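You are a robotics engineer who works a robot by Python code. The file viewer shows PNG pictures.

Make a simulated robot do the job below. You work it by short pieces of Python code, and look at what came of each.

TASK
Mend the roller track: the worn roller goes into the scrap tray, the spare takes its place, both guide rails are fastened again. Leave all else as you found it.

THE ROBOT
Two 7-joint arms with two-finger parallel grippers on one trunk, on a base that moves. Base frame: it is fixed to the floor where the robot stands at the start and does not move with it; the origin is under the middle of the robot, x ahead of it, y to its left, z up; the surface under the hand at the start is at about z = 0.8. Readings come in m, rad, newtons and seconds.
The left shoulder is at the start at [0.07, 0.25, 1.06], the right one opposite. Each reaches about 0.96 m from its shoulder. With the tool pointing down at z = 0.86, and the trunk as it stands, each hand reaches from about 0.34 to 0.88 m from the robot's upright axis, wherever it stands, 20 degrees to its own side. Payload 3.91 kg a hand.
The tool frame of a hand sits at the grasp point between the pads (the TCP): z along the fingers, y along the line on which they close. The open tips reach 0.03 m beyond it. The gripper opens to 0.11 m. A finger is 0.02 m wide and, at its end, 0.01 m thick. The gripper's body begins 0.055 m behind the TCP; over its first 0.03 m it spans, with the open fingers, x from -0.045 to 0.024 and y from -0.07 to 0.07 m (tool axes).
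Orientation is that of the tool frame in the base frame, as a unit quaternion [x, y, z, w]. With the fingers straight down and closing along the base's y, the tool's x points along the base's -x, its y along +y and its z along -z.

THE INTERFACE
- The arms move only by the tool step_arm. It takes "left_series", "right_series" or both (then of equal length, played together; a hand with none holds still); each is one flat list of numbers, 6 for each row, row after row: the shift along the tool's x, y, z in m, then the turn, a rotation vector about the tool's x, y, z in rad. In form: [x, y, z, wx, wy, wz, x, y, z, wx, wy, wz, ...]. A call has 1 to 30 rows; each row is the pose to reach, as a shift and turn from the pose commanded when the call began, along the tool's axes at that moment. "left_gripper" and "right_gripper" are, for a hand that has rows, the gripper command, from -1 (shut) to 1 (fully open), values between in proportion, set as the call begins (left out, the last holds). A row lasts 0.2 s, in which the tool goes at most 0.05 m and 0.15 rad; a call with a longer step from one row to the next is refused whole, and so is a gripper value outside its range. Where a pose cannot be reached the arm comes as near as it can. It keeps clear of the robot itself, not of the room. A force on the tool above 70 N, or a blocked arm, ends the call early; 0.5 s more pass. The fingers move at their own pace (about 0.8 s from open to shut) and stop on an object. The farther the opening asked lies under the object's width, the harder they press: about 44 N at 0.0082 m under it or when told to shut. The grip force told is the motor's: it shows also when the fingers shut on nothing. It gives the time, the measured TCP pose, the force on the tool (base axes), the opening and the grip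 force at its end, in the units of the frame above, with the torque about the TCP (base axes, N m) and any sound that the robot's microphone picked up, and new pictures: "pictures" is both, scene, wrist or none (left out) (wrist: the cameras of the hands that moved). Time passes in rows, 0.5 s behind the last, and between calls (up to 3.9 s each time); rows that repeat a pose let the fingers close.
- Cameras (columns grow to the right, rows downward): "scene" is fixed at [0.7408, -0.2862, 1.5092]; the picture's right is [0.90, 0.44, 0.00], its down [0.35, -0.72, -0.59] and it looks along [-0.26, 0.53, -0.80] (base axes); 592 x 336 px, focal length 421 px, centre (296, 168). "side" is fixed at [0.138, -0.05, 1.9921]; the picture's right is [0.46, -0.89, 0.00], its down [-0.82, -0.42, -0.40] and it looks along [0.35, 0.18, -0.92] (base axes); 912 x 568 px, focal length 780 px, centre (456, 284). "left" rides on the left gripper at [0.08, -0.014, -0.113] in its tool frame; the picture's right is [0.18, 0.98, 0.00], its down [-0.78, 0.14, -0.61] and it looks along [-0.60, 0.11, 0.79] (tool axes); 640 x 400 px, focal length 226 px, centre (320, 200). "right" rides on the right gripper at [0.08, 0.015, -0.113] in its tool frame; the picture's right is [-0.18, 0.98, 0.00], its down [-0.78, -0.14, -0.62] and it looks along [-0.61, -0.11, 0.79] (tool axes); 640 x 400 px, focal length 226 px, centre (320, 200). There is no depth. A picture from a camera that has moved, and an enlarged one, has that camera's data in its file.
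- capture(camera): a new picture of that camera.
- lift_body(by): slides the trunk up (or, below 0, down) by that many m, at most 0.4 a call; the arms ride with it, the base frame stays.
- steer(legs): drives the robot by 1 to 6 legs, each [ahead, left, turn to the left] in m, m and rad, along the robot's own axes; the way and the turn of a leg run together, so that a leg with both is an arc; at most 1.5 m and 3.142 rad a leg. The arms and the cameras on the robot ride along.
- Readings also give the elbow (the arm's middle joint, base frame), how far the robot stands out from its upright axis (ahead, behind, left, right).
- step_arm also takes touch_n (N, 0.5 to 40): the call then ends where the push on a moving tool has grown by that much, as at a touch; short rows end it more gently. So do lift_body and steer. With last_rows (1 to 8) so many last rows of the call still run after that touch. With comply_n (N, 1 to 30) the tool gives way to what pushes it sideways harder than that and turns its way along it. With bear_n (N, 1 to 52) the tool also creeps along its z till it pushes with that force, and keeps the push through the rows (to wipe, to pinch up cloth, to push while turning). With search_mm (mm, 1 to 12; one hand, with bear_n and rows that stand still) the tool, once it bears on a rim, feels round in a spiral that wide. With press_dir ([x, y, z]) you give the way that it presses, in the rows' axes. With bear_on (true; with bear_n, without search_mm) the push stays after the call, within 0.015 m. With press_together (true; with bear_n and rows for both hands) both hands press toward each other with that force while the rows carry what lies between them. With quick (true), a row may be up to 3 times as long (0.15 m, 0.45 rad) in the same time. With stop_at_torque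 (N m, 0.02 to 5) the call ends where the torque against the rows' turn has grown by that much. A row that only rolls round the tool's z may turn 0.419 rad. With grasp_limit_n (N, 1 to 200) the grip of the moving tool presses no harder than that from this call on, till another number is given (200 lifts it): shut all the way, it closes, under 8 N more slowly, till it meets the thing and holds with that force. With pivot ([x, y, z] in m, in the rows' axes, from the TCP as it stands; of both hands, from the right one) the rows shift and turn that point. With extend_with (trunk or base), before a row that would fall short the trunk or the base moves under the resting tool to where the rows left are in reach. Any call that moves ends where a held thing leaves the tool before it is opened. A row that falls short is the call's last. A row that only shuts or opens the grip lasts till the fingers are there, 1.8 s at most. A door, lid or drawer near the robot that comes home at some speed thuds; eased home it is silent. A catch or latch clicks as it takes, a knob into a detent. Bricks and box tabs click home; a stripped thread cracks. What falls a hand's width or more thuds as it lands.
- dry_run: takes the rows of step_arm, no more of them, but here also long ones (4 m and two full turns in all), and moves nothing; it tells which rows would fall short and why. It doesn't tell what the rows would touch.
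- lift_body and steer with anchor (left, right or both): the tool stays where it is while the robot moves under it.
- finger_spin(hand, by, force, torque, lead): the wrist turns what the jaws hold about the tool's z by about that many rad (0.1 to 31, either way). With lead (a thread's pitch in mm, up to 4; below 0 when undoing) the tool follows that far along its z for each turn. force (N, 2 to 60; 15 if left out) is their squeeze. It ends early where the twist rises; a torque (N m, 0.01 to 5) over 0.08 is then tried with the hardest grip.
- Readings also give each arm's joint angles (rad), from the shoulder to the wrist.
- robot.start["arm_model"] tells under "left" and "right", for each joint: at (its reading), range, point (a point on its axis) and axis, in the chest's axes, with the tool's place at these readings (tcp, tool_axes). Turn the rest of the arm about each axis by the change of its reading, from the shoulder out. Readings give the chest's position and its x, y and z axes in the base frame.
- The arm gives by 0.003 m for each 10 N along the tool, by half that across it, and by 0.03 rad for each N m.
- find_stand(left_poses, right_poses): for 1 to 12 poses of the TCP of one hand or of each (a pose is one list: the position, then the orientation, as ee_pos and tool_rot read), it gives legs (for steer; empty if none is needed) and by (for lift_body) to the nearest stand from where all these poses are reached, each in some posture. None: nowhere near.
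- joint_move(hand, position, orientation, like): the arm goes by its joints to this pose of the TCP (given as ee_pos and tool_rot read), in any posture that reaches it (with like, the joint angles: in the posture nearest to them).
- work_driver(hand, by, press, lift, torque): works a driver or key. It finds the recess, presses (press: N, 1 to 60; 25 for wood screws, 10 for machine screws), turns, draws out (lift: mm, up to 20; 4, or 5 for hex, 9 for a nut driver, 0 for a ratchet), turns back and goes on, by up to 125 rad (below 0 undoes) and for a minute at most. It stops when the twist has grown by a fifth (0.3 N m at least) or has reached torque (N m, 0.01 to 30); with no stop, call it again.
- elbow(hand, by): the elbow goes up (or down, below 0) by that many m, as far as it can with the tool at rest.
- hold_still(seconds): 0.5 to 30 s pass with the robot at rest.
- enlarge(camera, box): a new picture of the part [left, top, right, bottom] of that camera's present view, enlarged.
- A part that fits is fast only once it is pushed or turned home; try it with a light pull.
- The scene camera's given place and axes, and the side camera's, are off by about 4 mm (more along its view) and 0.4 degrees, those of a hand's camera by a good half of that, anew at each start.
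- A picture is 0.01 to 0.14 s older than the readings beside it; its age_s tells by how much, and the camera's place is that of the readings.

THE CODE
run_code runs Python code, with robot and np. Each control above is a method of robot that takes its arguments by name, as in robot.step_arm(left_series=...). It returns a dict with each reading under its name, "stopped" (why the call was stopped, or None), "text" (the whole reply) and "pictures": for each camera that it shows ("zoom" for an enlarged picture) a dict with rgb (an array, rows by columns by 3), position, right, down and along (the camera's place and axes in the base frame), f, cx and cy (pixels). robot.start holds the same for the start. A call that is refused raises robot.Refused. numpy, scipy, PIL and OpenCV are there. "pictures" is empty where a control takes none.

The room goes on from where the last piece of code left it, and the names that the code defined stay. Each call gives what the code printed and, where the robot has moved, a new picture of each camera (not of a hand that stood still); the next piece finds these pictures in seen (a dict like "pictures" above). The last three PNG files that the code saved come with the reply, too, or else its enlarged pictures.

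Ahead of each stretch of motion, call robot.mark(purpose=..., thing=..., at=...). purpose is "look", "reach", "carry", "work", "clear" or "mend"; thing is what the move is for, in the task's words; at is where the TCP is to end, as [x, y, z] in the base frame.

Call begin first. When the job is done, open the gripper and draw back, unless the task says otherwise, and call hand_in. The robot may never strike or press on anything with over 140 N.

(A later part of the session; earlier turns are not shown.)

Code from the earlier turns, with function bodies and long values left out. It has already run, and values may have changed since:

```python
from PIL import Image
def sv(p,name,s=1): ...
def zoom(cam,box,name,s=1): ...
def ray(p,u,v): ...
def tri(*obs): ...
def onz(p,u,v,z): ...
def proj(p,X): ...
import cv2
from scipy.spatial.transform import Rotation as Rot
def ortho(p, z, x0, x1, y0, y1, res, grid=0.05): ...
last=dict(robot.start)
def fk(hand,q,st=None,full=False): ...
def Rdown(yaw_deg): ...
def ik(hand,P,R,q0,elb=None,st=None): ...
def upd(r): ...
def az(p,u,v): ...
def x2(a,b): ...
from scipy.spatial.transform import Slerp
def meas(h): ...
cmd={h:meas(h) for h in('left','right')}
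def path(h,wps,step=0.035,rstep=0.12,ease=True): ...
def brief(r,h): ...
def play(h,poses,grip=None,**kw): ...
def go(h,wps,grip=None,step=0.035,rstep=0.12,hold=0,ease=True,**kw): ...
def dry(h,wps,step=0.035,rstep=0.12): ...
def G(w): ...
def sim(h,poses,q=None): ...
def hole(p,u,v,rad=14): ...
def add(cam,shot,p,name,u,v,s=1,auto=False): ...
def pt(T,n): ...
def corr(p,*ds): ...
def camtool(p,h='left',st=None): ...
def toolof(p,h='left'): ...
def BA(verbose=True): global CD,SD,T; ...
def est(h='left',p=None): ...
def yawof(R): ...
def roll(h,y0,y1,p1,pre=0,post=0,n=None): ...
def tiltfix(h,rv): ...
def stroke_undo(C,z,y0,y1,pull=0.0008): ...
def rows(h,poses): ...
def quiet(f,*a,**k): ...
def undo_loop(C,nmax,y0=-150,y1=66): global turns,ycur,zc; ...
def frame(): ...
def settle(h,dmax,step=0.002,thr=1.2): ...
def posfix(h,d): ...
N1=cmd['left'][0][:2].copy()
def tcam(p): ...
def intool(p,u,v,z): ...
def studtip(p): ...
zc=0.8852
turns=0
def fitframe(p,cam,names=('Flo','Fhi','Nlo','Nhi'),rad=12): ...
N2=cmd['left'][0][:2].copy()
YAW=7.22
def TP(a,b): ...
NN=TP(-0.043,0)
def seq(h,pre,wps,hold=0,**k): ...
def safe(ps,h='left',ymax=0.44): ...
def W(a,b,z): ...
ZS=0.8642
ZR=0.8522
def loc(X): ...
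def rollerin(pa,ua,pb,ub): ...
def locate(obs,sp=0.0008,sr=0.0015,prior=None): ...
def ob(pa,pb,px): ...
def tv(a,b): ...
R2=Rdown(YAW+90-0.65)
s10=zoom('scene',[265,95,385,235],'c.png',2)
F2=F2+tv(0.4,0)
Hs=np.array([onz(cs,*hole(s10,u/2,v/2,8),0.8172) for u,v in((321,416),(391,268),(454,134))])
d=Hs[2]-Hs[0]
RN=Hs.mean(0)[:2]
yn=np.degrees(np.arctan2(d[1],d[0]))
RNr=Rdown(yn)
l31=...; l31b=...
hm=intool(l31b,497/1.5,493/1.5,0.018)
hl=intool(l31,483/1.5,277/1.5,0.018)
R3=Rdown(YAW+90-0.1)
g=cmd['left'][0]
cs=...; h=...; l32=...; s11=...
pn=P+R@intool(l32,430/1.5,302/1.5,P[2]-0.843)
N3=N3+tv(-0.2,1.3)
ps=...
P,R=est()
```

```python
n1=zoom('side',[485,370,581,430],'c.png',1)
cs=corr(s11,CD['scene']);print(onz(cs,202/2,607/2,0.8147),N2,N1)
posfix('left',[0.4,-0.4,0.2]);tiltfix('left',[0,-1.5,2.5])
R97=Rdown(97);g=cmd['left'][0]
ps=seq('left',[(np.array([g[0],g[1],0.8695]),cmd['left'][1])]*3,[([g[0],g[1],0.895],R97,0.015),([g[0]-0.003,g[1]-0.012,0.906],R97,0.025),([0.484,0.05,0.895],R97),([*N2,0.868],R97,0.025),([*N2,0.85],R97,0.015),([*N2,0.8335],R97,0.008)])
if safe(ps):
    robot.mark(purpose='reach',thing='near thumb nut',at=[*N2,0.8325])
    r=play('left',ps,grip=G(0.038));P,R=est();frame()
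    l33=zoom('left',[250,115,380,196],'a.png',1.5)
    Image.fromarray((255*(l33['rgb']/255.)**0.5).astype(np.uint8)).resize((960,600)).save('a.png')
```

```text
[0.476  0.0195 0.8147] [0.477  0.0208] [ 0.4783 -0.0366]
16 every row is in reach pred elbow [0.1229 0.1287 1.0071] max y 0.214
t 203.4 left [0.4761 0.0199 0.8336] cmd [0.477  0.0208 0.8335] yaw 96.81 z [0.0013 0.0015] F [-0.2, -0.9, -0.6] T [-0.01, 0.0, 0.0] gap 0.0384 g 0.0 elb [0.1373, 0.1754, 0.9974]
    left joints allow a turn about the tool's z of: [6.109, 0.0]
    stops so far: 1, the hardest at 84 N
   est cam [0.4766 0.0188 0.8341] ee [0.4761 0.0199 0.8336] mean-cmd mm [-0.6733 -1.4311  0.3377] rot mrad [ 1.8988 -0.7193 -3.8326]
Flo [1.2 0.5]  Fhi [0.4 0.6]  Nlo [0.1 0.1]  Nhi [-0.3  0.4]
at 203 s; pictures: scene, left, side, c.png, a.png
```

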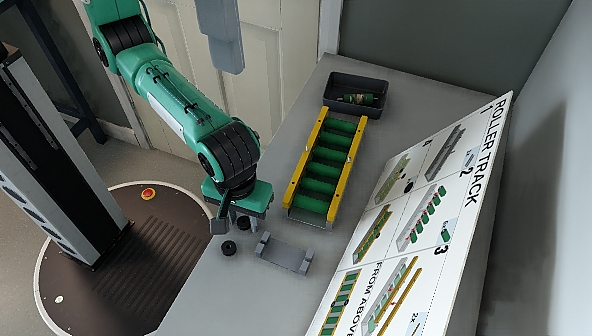

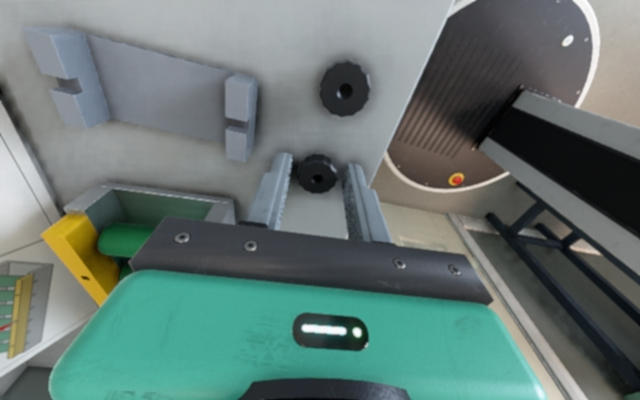

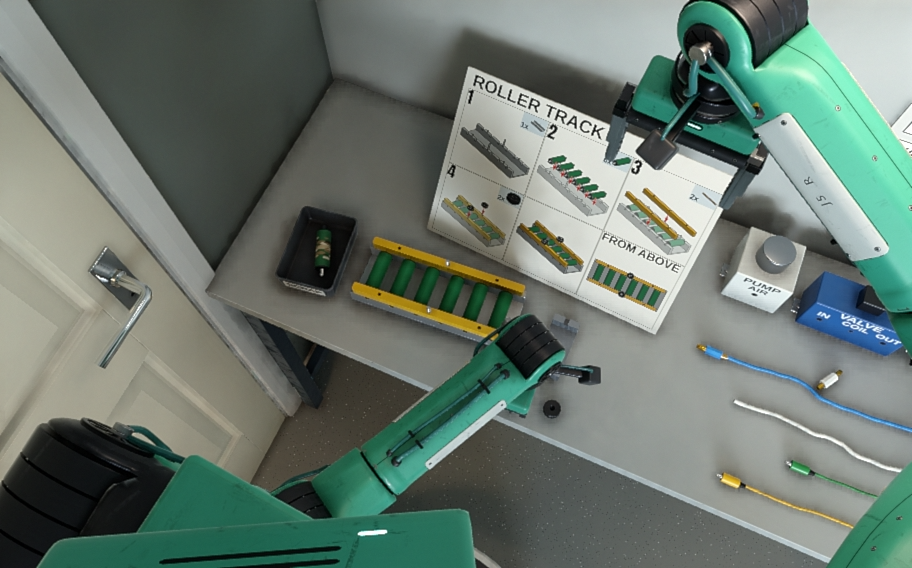

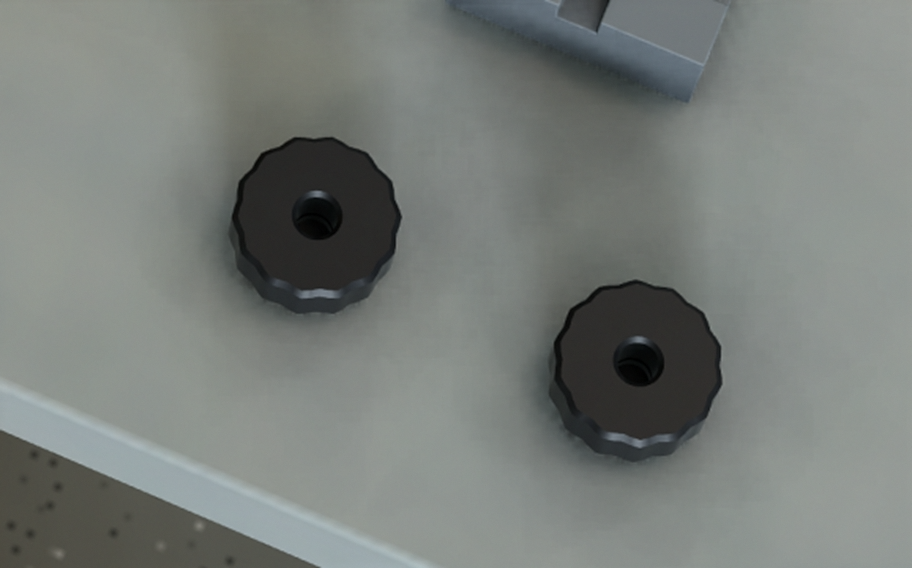

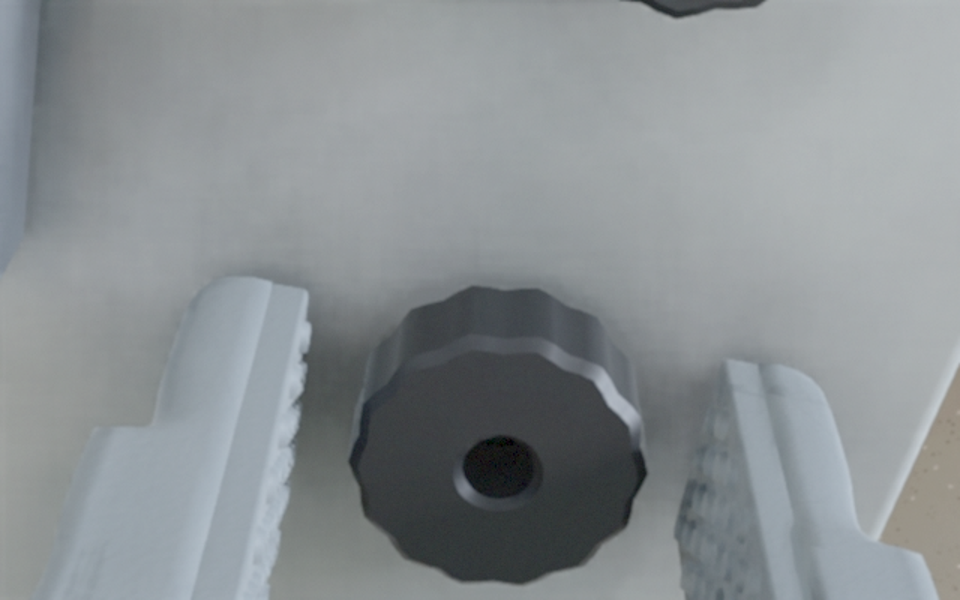

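```python
def gz(name,box=[250,115,380,196]):
    p=robot.enlarge(camera='left',box=box)['pictures']['zoom']
    Image.fromarray((255*(p['rgb']/255.)**0.6).astype(np.uint8)).resize((960,600),Image.LANCZOS).save(name);return p
d=R@intool(l33,499/1.5,472/1.5,P[2]-0.8147);print(d*1000)
g=np.array([*(N2+0.7*d[:2]),0.8326])
r=play('left',[(g,R97)]*5,grip=-1,grasp_limit_n=25);Pg,_=est()
posfix('left',[-0.3,-0.3,0]);tiltfix('left',[0,0,-2])
robot.mark(purpose='carry',thing='near thumb nut',at=[*NN,0.888])
g=cmd['left'][0]
ps=seq('left',[],[([g[0],g[1],0.845],R97,0.01),([g[0],g[1]+0.004,0.875],Rdown(102),0.025),([0.488,0.07,0.907],Rdown(118)),([*(NN-[0.002,0.01]),0.909],Rdown(150)),([*NN,0.9],Rdown(150),0.007)])
if safe(ps):
    r=play('left',ps);P,R=est()
    l34=gz('a.png');l35=zoom('left',[110,0,494,240],'b.png',2);s12=zoom('scene',[275,120,339,168],'c.png',2)
```

```text
[ -0.0413   0.8839 -19.1361]
t 204.6 left [0.4762 0.0203 0.8324] cmd [0.477  0.0214 0.8326] yaw 96.81 z [-0.0045  0.004 ] F [-0.5, 0.3, -0.6] T [0.0, 0.02, -0.01] gap 0.0259 g 21.6 elb [0.1354, 0.1768, 0.9948]
    left_mean force: [-0.16, -0.01, -0.08]
    right_mean force: [0.32, 0.03, 0.14]
    left joints allow a turn about the tool's z of: [6.109, 0.0]
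    stops so far: 1, the hardest at 84 N
   est cam [0.4769 0.0202 0.8341] ee [0.4762 0.0203 0.8324] mean-cmd mm [-0.4082 -1.163   0.6487] rot mrad [ 4.5703  4.2628 -2.7914]
13 every row is in reach pred elbow [0.1629 0.1834 1.0014] max y 0.183
t 207.5 left [0.5222 0.1997 0.9007] cmd [0.5222 0.2001 0.9   ] yaw 149.98 z [-0.0033  0.003 ] F [0.6, 0.3, 1.1] T [0.01, 0.01, 0.0] gap 0.0259 g 21.9 elb [0.1593, 0.1953, 1.0005]
    left joints allow a turn about the tool's z of: [6.283, -0.175]
    stops so far: 1, the hardest at 84 N
   est cam [0.5235 0.2015 0.9002] ee [0.5222 0.1997 0.9007] mean-cmd mm [0.6006 0.4895 0.4742] rot mrad [ 3.3207  3.942  -2.4811]
at 208 s; pictures: scene, left, side, a.png, b.png, c.png
```

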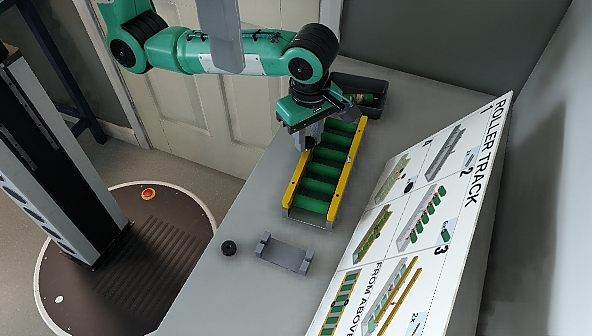

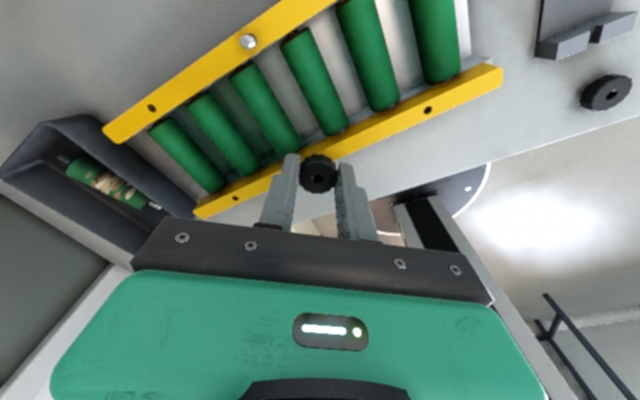

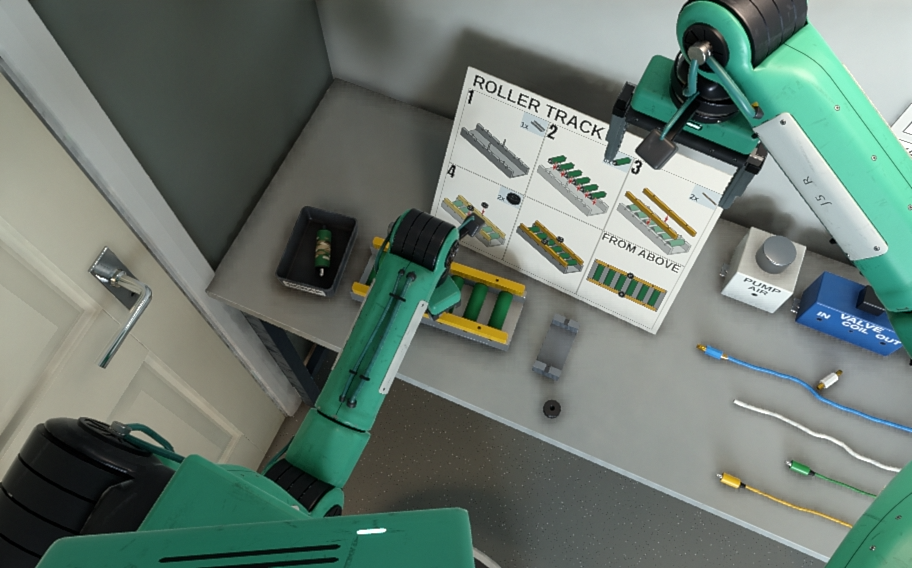

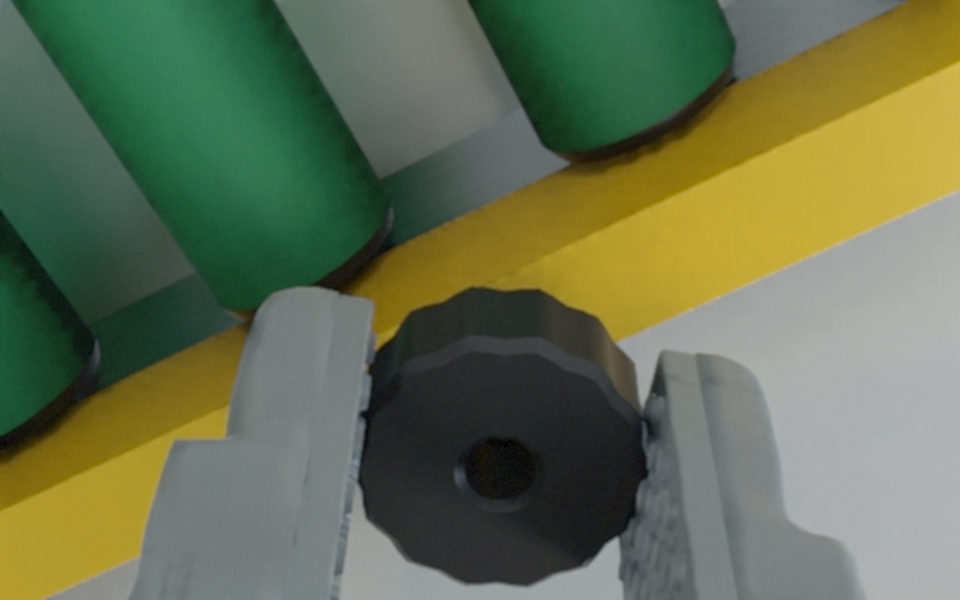

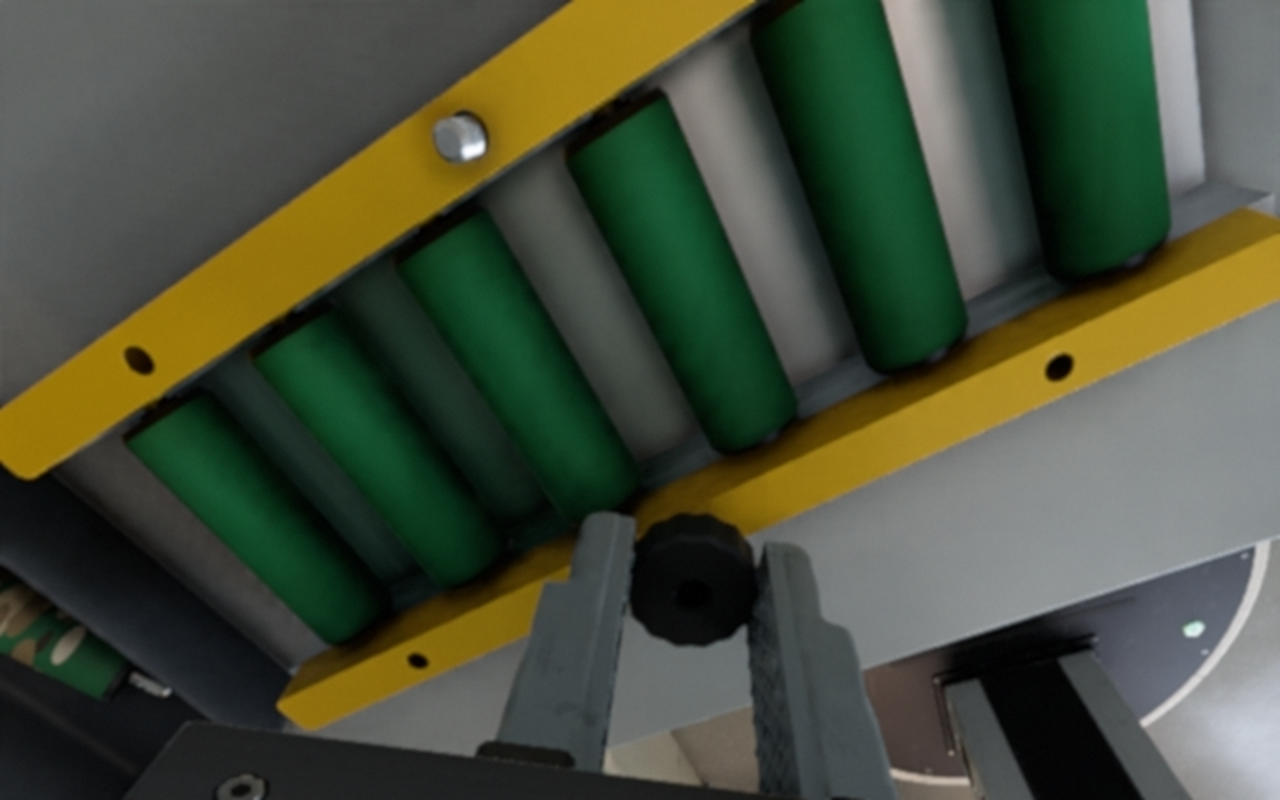

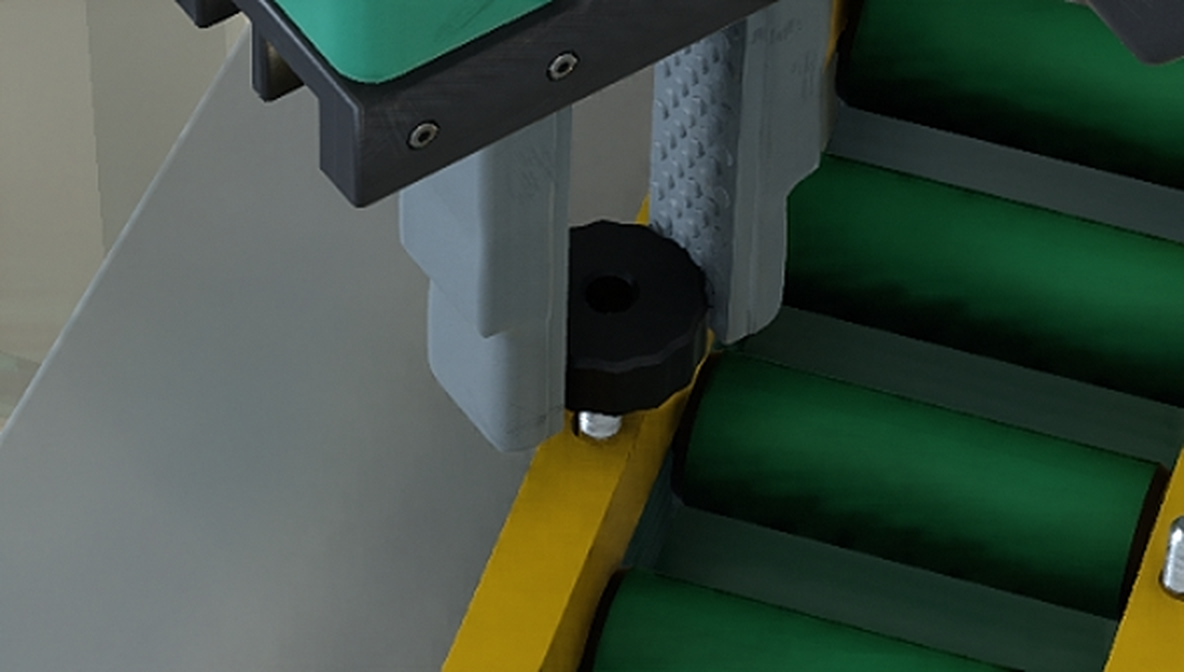

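```python
HO={'Flo':[1.2,.5,0],'Fhi':[.4,.6,0],'Nlo':[.1,.1,0],'Nhi':[-.3,.4,0]}
def HW(n): return pt(T,n)+np.array(HO[n])/1000
P,R=locate([(l35,*hole(l35,139/2,180),HW('Fhi')),(l35,*hole(l35,209,330),HW('Nhi')),(l35,*hole(l35,530,184),HW('Nlo')),(l35,447/2,70,W(.043,0,ZS))])
nt=intool(l34,499/1.5,474/1.5,Pg[2]-0.8147);nb=P+R@(nt+[0,0,0.0147]);print(nt,'nut bottom',loc(nb),nb[2],'scene',loc(onz(corr(s12,CD['scene']),611/2,292/2,nb[2]+0.0147)))
C=cmd['left'][0][:2]+NN-nb[:2];print(C)
assert np.linalg.norm(C-NN)<0.002
R150=Rdown(150)
ps=seq('left',[(np.array([*C,0.8995]),R150)],[([*C,0.8862],R150,0.002)],ease=False,hold=2)
r=play('left',ps,touch_n=9);est();l36=gz('a.png');s13=zoom('scene',[275,125,339,173],'b.png',2)
```

```text
located [0.5233 0.1995 0.8999] yaw 149.80 minus cmd mm [ 1.03 -0.56 -0.11] mrad [ 3.1  3.9 -3.4] res [-0.1 -0.  -0.9 -0.7  0.1 -0.   0.8  0.1  0.5 -1.3 -0.7 -0.1 -0.  -0.6]
[-0.0007 -0.0001  0.0185] nut bottom [-42.7  -0.1] 0.8666408013735 scene [-42.1  -0. ]
[0.5219 0.2001]
t 209.4 left [0.5217 0.2005 0.8963] cmd [0.5217 0.2005 0.8963] yaw 149.98 z [-0.0028  0.0049] F [0.5, 1.0, 1.3] T [0.02, 0.01, 0.01] gap 0.0259 g 21.7 elb [0.1591, 0.1927, 0.9988]
    left joints allow a turn about the tool's z of: [6.283, 0.0]
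    stops so far: 1, the hardest at 84 N
    stopped in row 7 (left hand): the force on the tool changed by as much as was asked; the commanded pose now lies on the row's line, as far along as the tool got
   est cam [0.524  0.1993 0.8955] ee [0.5217 0.2005 0.8963] mean-cmd mm [ 1.1565 -0.5949 -0.4002] rot mrad [ 0.095   1.5861 -2.0336]
at 209 s; pictures: scene, left, side, a.png, b.png
```

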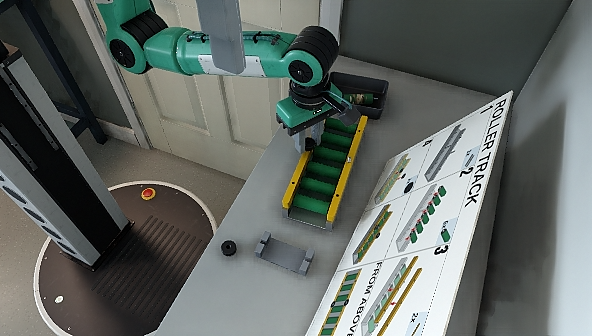

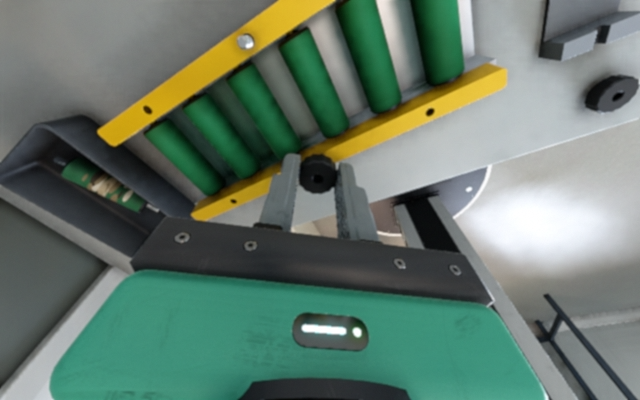

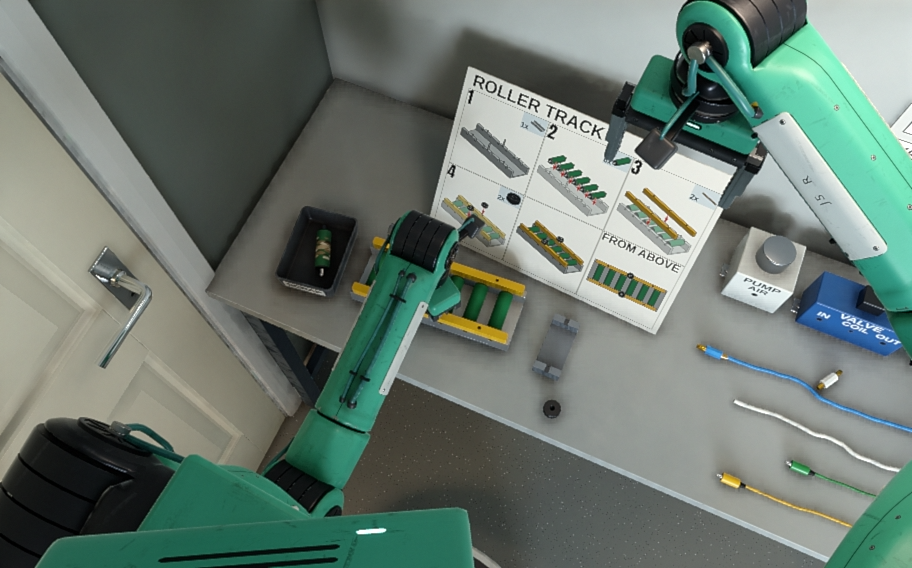

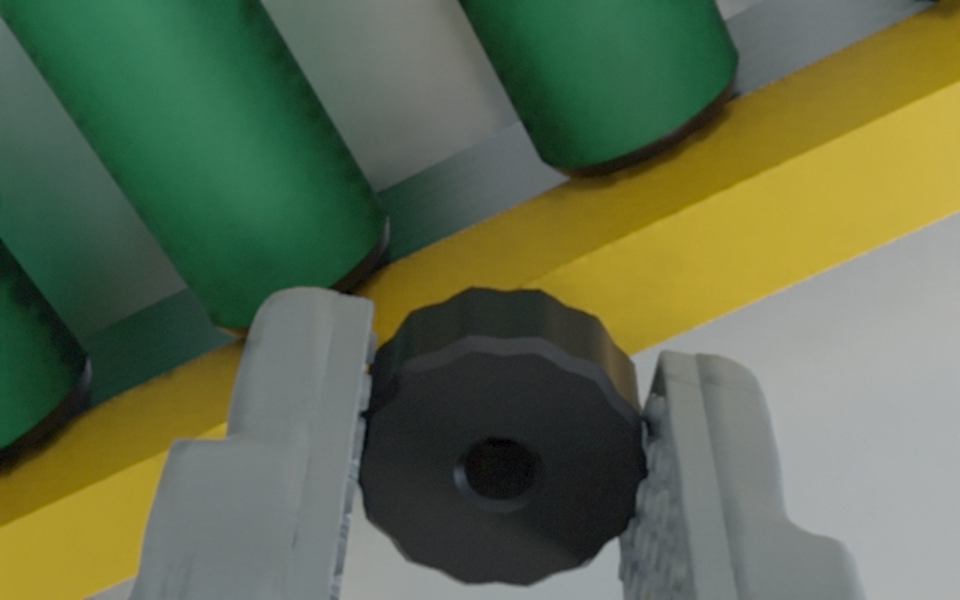

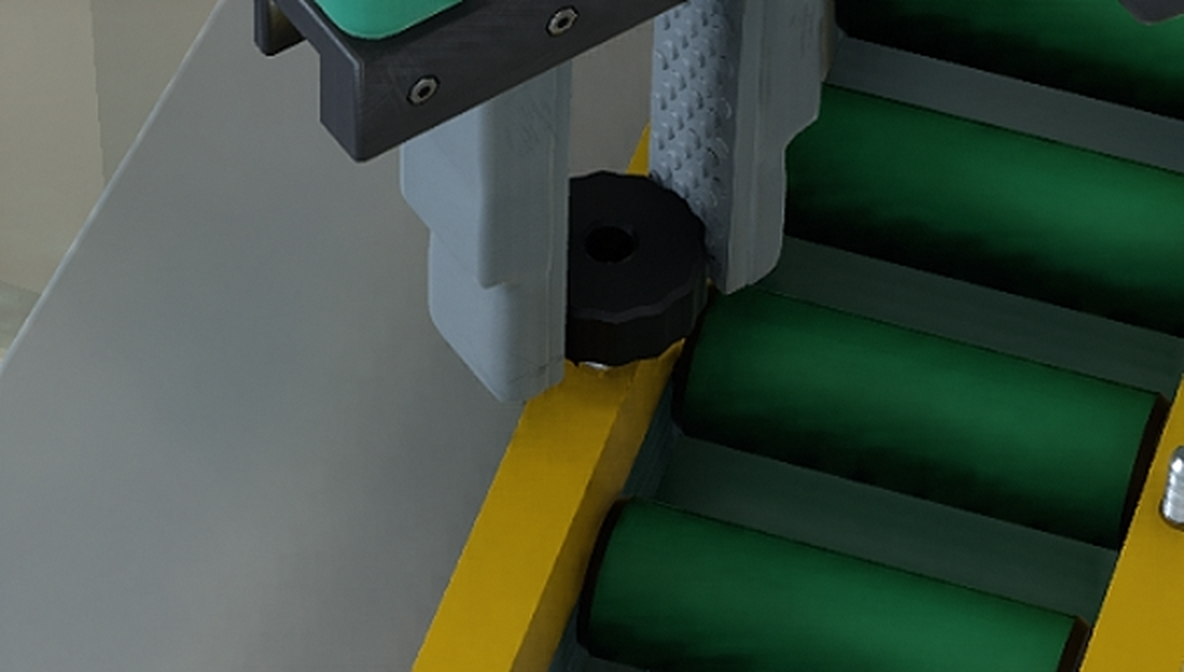

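```python
cmd['left']=(np.array([*C,0.8957]),R150)
l35=zoom('left',[110,0,494,240],'a.png',2)
P0,R0=quiet(est)
def autoob(p,names,P0,R0): return [(p,*hole(p,*proj(tcam(p),R0.T@(HW(n)-P0))),HW(n)) for n in names]
P,R=locate(autoob(l35,['Fhi','Nhi','Nlo'],P0,R0))
nb=P+R@(nt+[0,0,0.0147]);cs=corr(s13,CD['scene'])
print('nut bottom',loc(nb),nb[2],'scene',loc(onz(cs,611/2,243/2,nb[2]+0.0147)))
print('stud base by scene',loc(onz(corr(s12,CD['scene']),599.5/2,424/2,ZR)))
print('stud axis px',proj(cs,W(-.043,0,nb[2]+0.0147))*2)
s14=robot.enlarge(camera='scene',box=[292,134,324,154])['pictures']['zoom']
im=np.array(Image.fromarray((255*(s14['rgb']/255.)**0.55).astype(np.uint8)).resize((1184,672),Image.LANCZOS));cs=corr(s14,CD['scene'])
for rad,z in((0.0037,nb[2]+0.0147),(0.014,nb[2]+0.0137),(0.003,ZR)):
    for a in np.arange(0,6.28,0.2):
        u,v=proj(cs,W(-.043+rad*np.cos(a),rad*np.sin(a),z))*2;cv2.circle(im,(int(u),int(v)),1,(255,0,0),-1)
Image.fromarray(im).save('b.png')
```

```text
located [0.5232 0.1994 0.8954] yaw 149.82 minus cmd mm [ 1.27 -0.71 -0.28] mrad [ 4.5  4.4 -3.1] res [ 0.4 -0.1 -0.7 -0.9  0.3  0.4  0.4 -0.6 -0.6 -0.3  0.  -0.5]
nut bottom [-42.8  -0.1] 0.8621769461471466 scene [-42.  -0.]
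stud base by scene [-43.1  -0.4]
stud axis px [604.139 241.165]
at 209 s; pictures: a.png, b.png
```

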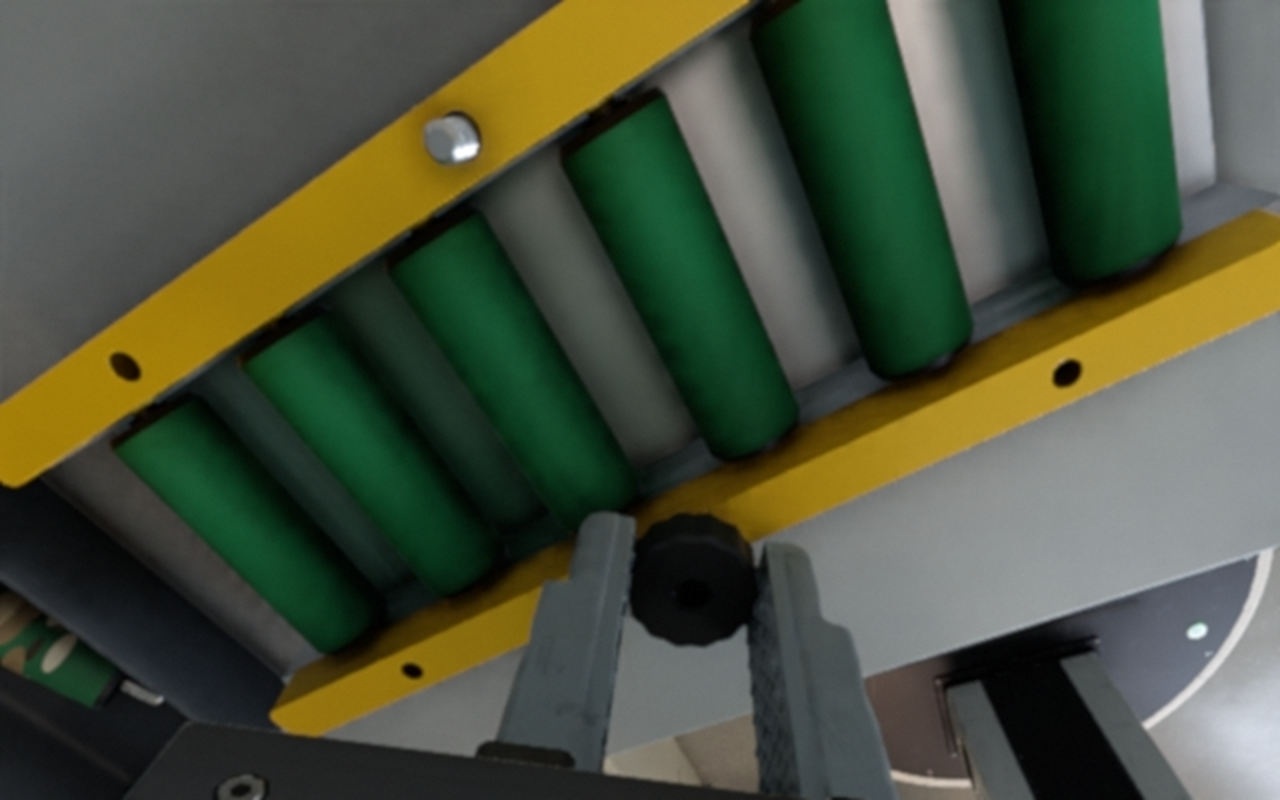

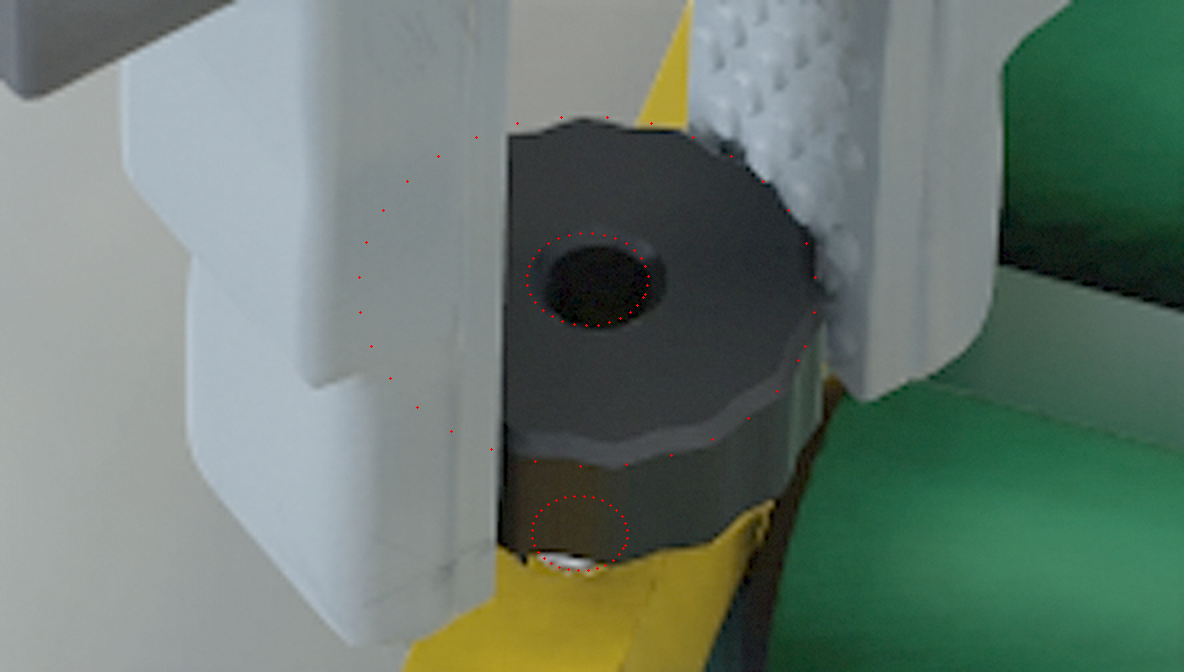

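```python
C=C+[-0.00065,-0.0002]
def play(h,poses,grip=None,**kw):
    a={h+'_series':rows(h,poses)}
    if grip is not None: a[h+'_gripper']=float(grip)
    start=cmd[h]
    r=upd(robot.step_arm(**a,**kw))
    if r['stopped'] and "row's line" in r['text']:
        P,R=quiet(est,h);al=[start]+list(poses);best=None
        for (p0,R0),(p1,R1) in zip(al,al[1:]):
            sl=Slerp([0,1],Rot.from_matrix([R0,R1]))
            for t in np.linspace(0,1,41):
                p=p0+(p1-p0)*t;Rm=sl(t).as_matrix();c=np.linalg.norm(p-P)**2+(0.2*Rot.from_matrix(Rm@R.T).magnitude())**2
                if best is None or c<best[0]: best=(c,p,Rm)
        cmd[h]=best[1:]
    elif r['stopped'] or 'measured one' in r['text']: cmd[h]=quiet(est,h)
    else: cmd[h]=poses[-1]
    brief(r,h);return r
ps=seq('left',[(np.array([*C,0.8966]),R150)]*2,[([*C,0.8862],R150,0.0015)],ease=False,hold=2)
r=play('left',ps,touch_n=9);P0,R0=est()
l35=robot.enlarge(camera='left',box=[110,0,494,240])['pictures']['zoom']
P,R=locate(autoob(l35,['Fhi','Nhi','Nlo'],P0,R0));nb=P+R@(nt+[0,0,0.0147]);print('nut bottom',loc(nb),nb[2])
l36=gz('a.png');s13=zoom('scene',[275,125,339,173],'b.png',2)
```

```text
t 211.8 left [0.5207 0.2003 0.8876] cmd [0.5213 0.1999 0.8862] yaw 149.87 z [-0.0028  0.0049] F [-1.2, 1.7, 4.7] T [0.01, -0.02, -0.03] gap 0.0259 g 21.8 elb [0.1568, 0.192, 0.9979]
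    left_mean force: [-0.5, 1.57, 4.97]
    right_mean force: [-0.11, -0.07, -0.35]
    left joints allow a turn about the tool's z of: [6.283, 0.0]
    stops so far: 1, the hardest at 84 N
   est cam [0.5213 0.2013 0.8878] ee [0.5207 0.2003 0.8876] mean-cmd mm [-0.2526  0.8417  1.5087] rot mrad [ 4.8564  3.9237 -3.2583]
located [0.5222 0.2001 0.8875] yaw 149.73 minus cmd mm [0.9  0.2  1.32] mrad [ 4.2  3.9 -4.7] res [ 0.2 -0.5 -0.9 -0.9  0.6  0.7  1.4 -0.8 -0.2 -0.5 -0.  -1. ]
nut bottom [-43.7   0.7] 0.8542728052477885
at 212 s; pictures: scene, left, side, a.png, b.png
```

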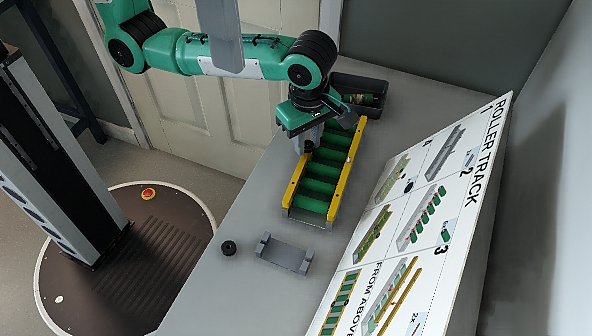

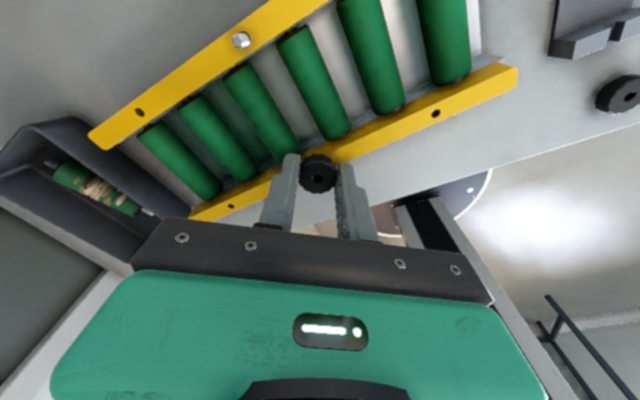

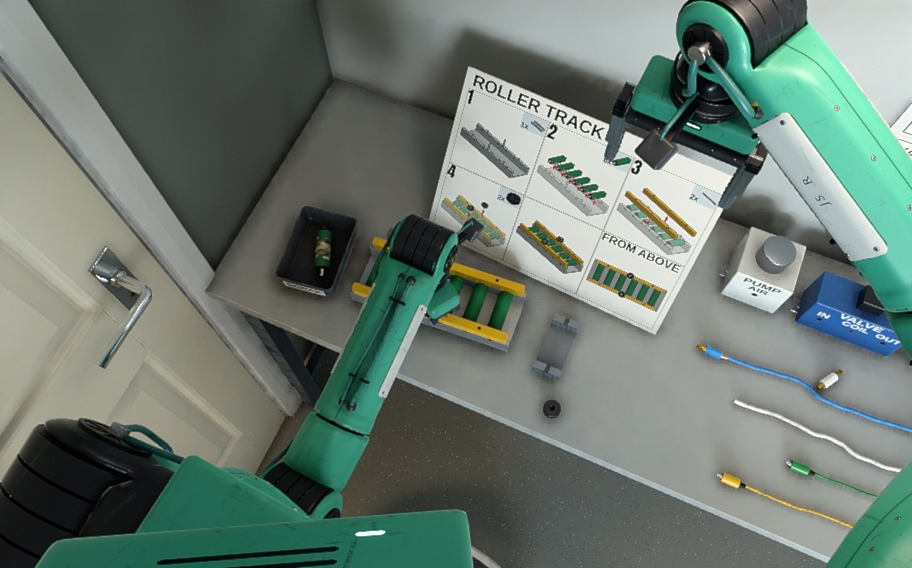

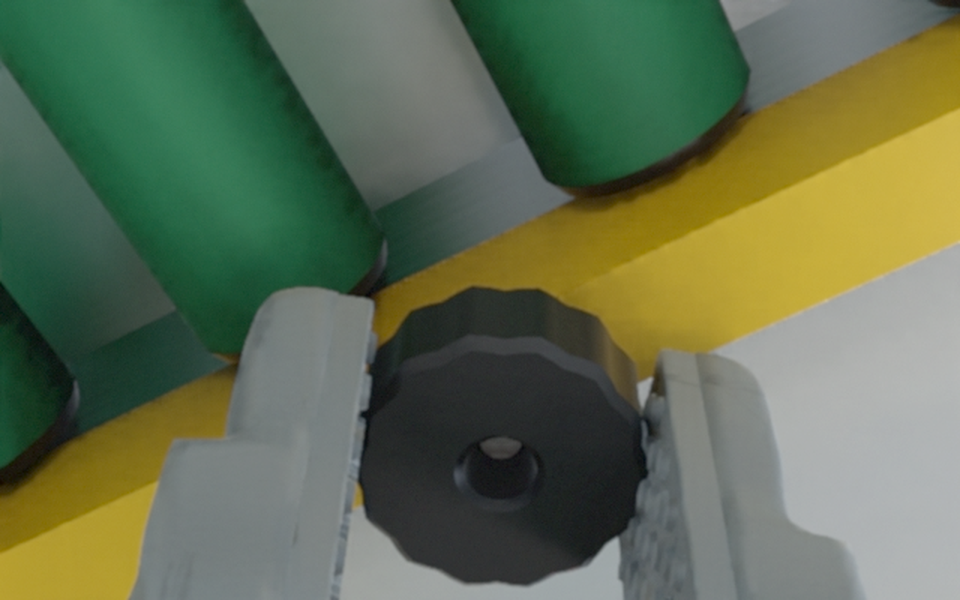

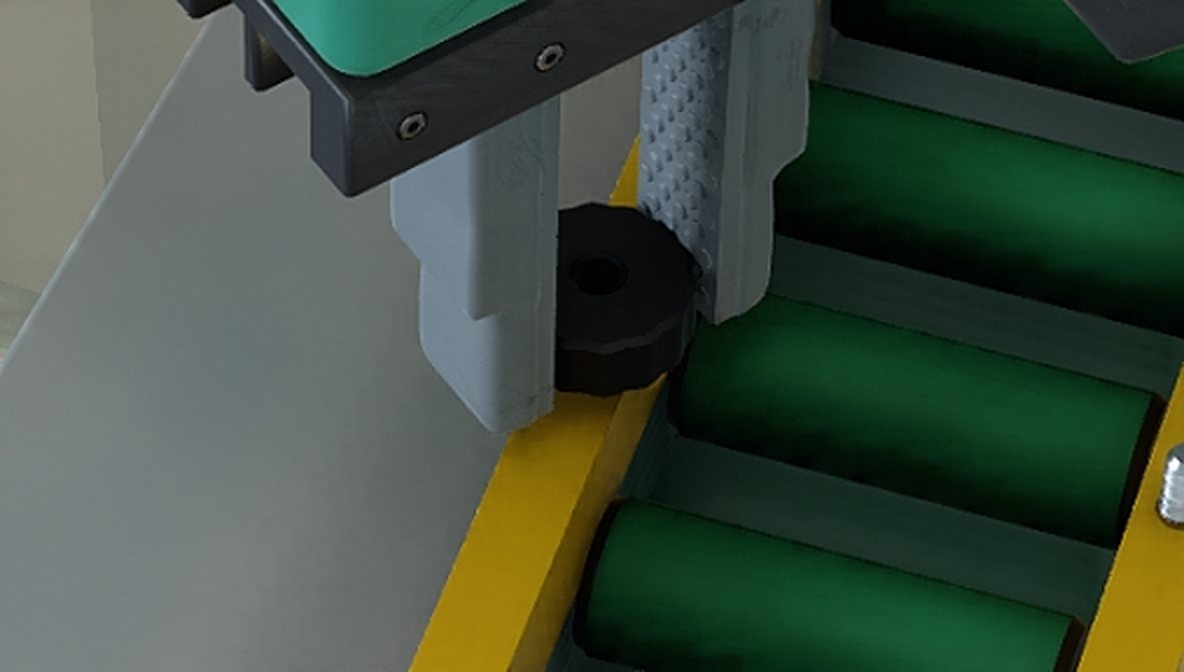

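```python
C=np.array([0.5208,0.2005])
robot.mark(purpose='work',thing='near thumb nut',at=[*C,0.885])
def rep(r): print('turns %.2f'%turns,'zc %.4f'%zc,r['left_ee_pos'],'yaw %.1f'%yawof(meas('left')[1]),r['left_contact_force'],r['left_ft_torque'],r['left_finger_gap'],r['left_elbow'],r['stopped'],[l for l in r['text'].split('\n') if 'sound' in l or 'heard' in l])
r=quiet(play,'left',roll('left',150,-30,[*C,0.8857]),stop_at_torque=0.15);turns=0.5;zc=0.8871;ycur=-30;rep(r)
def run_down(C,n,y0,y1,rows_n=None,press=0.0006):
    global zc,turns,ycur
    for i in range(n):
        if last['stopped'] or last['left_elbow'][1]>0.44: return
        keep=cmd['left'];cmd['left']=(np.array([*C,zc]),keep[1]);ps=roll('left',ycur,y0,[*C,zc],pre=2);cmd['left']=keep
        r=quiet(play,'left',ps,grip=G(0.037));ycur=y0
        if r['stopped']: print(quiet.log);return
        dz=(y0-y1)/360*0.001
        r=quiet(play,'left',roll('left',y0,y1,[*C,zc-dz-press],pre=4,n=rows_n),grip=-1,grasp_limit_n=15,stop_at_torque=0.15)
        ycur=y1 if not r['stopped'] else (yawof(cmd['left'][1])-y1+30)%360+y1-30
        turns+=(y0-ycur)/360;zc-=(y0-ycur)/360*0.001;rep(r)
run_down(C,2,150,-30)
frame();l36=gz('a.png');s13=zoom('scene',[275,125,339,173],'b.png',2)
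```

```text
turns 0.50 zc 0.8871 [0.5219, 0.1997, 0.8864] yaw -29.8 [3.5, -3.0, 4.1] [0.05, 0.0, 0.0] 0.0259 [0.2232, 0.43, 1.0601] None []
turns 1.00 zc 0.8866 [0.5224, 0.2008, 0.8868] yaw -30.3 [5.5, -4.9, 2.3] [-0.02, -0.13, 0.02] 0.0261 [0.2231, 0.4274, 1.0631] None []
turns 1.50 zc 0.8861 [0.5214, 0.2005, 0.8859] yaw -29.9 [2.7, -4.6, 2.5] [-0.16, -0.1, 0.03] 0.0262 [0.2252, 0.4299, 1.062] None []
Flo [0.7 0.3]  Fhi [-0.6  0.4]  Nlo [-0.2 -0.2]  Nhi [-2.7  4.9]
at 228 s; pictures: scene, left, side, a.png, b.png
```

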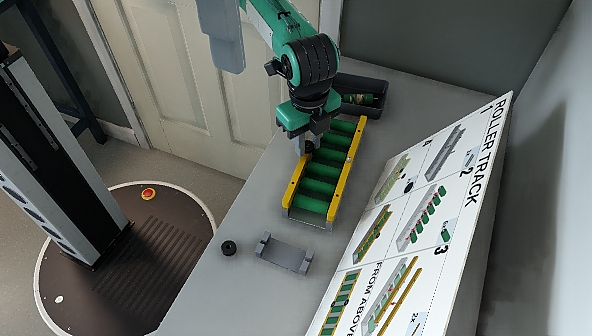

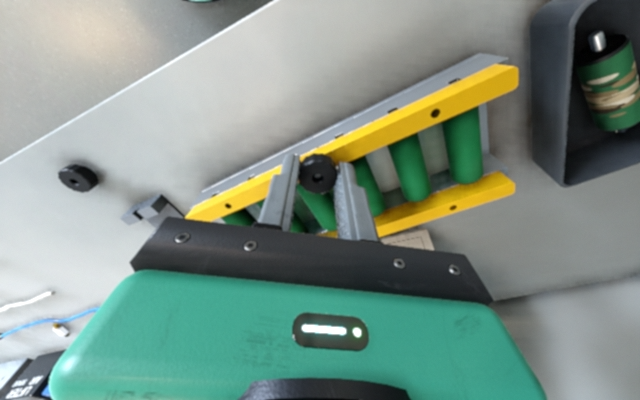

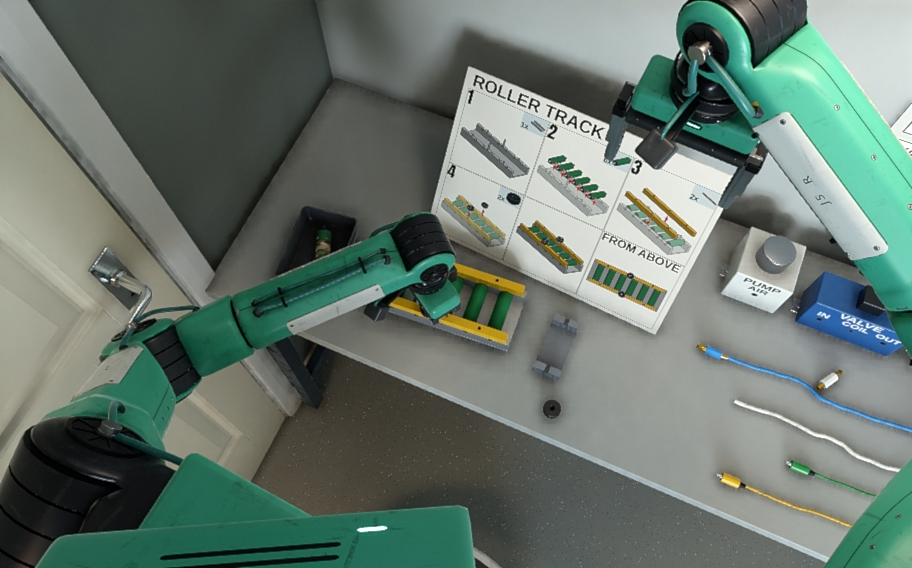

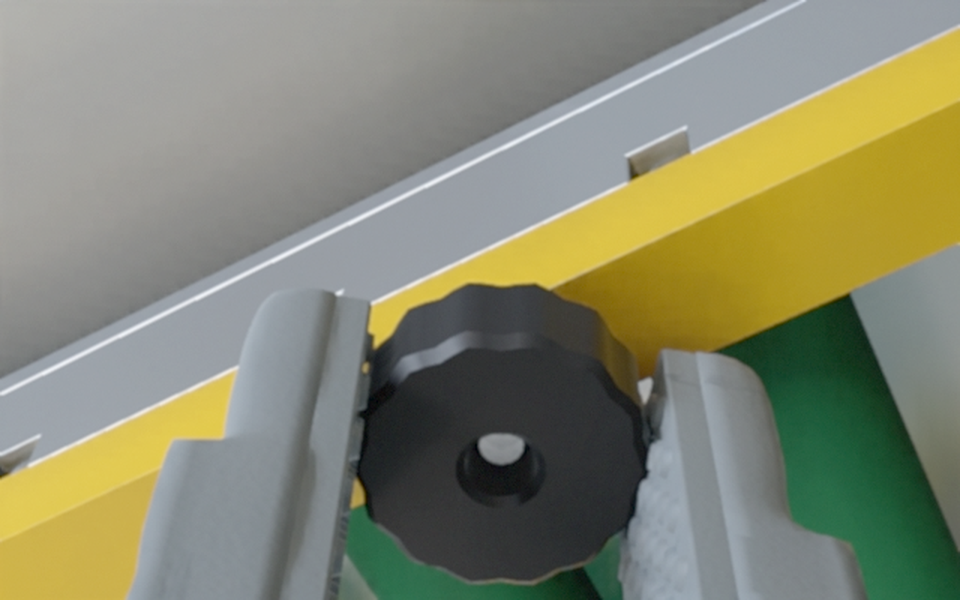

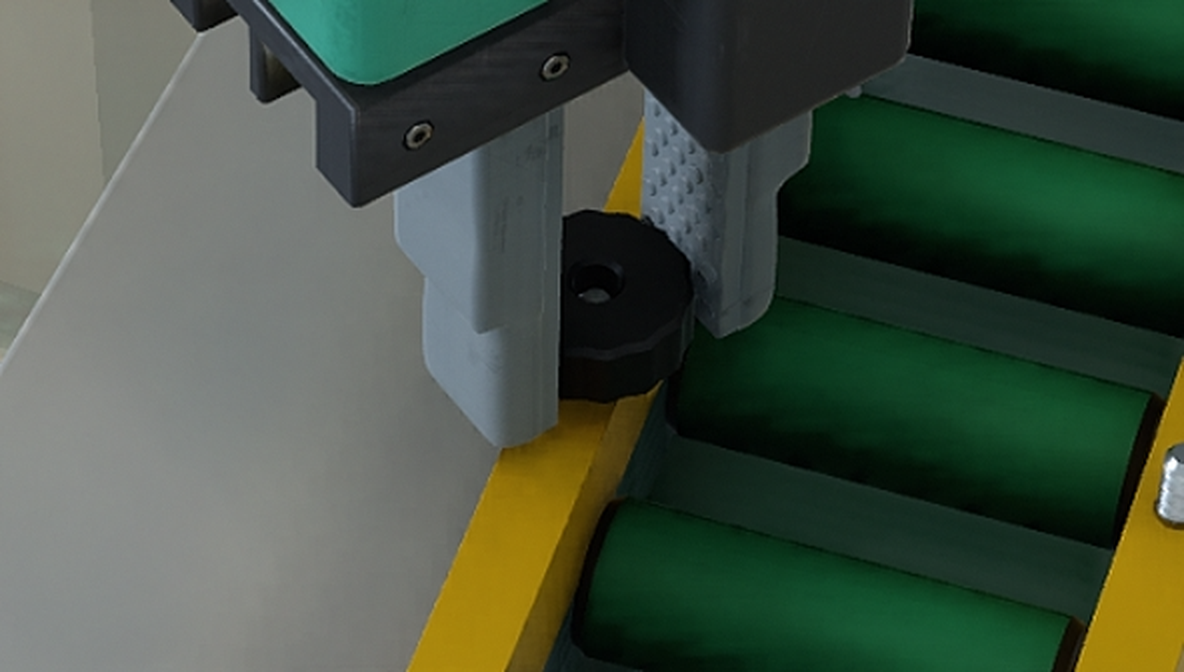

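```python
C=C+[0.0003,-0.0004]
run_down(C,2,150,-30)
run_down(C,1,150,-30,rows_n=18)
frame();l36=gz('a.png');s13=zoom('scene',[275,125,339,173],'b.png',2)
```

```text
turns 2.00 zc 0.8856 [0.5199, 0.2012, 0.885] yaw -30.0 [-0.1, -3.2, 3.0] [-0.04, 0.08, 0.01] 0.0263 [0.2184, 0.4286, 1.0611] None []
turns 2.50 zc 0.8851 [0.5219, 0.1998, 0.8849] yaw -29.8 [2.9, -2.7, 2.5] [0.03, -0.01, 0.1] 0.0261 [0.2206, 0.4223, 1.0574] None []
turns 2.64 zc 0.8850 [0.5209, 0.1996, 0.8849] yaw 99.1 [1.3, -2.1, -0.2] [-0.02, -0.04, -0.04] 0.0263 [0.1606, 0.2711, 0.9954] stopped in row 10 (left hand): the torque grew by the amount asked; the commanded pose is now the measured one []
Flo [0.8 0.5]  Fhi [-0.6  0.4]  Nlo [0.2 0.1]  Nhi [-0.1  0.1]
at 249 s; pictures: scene, left, side, a.png, b.png
```

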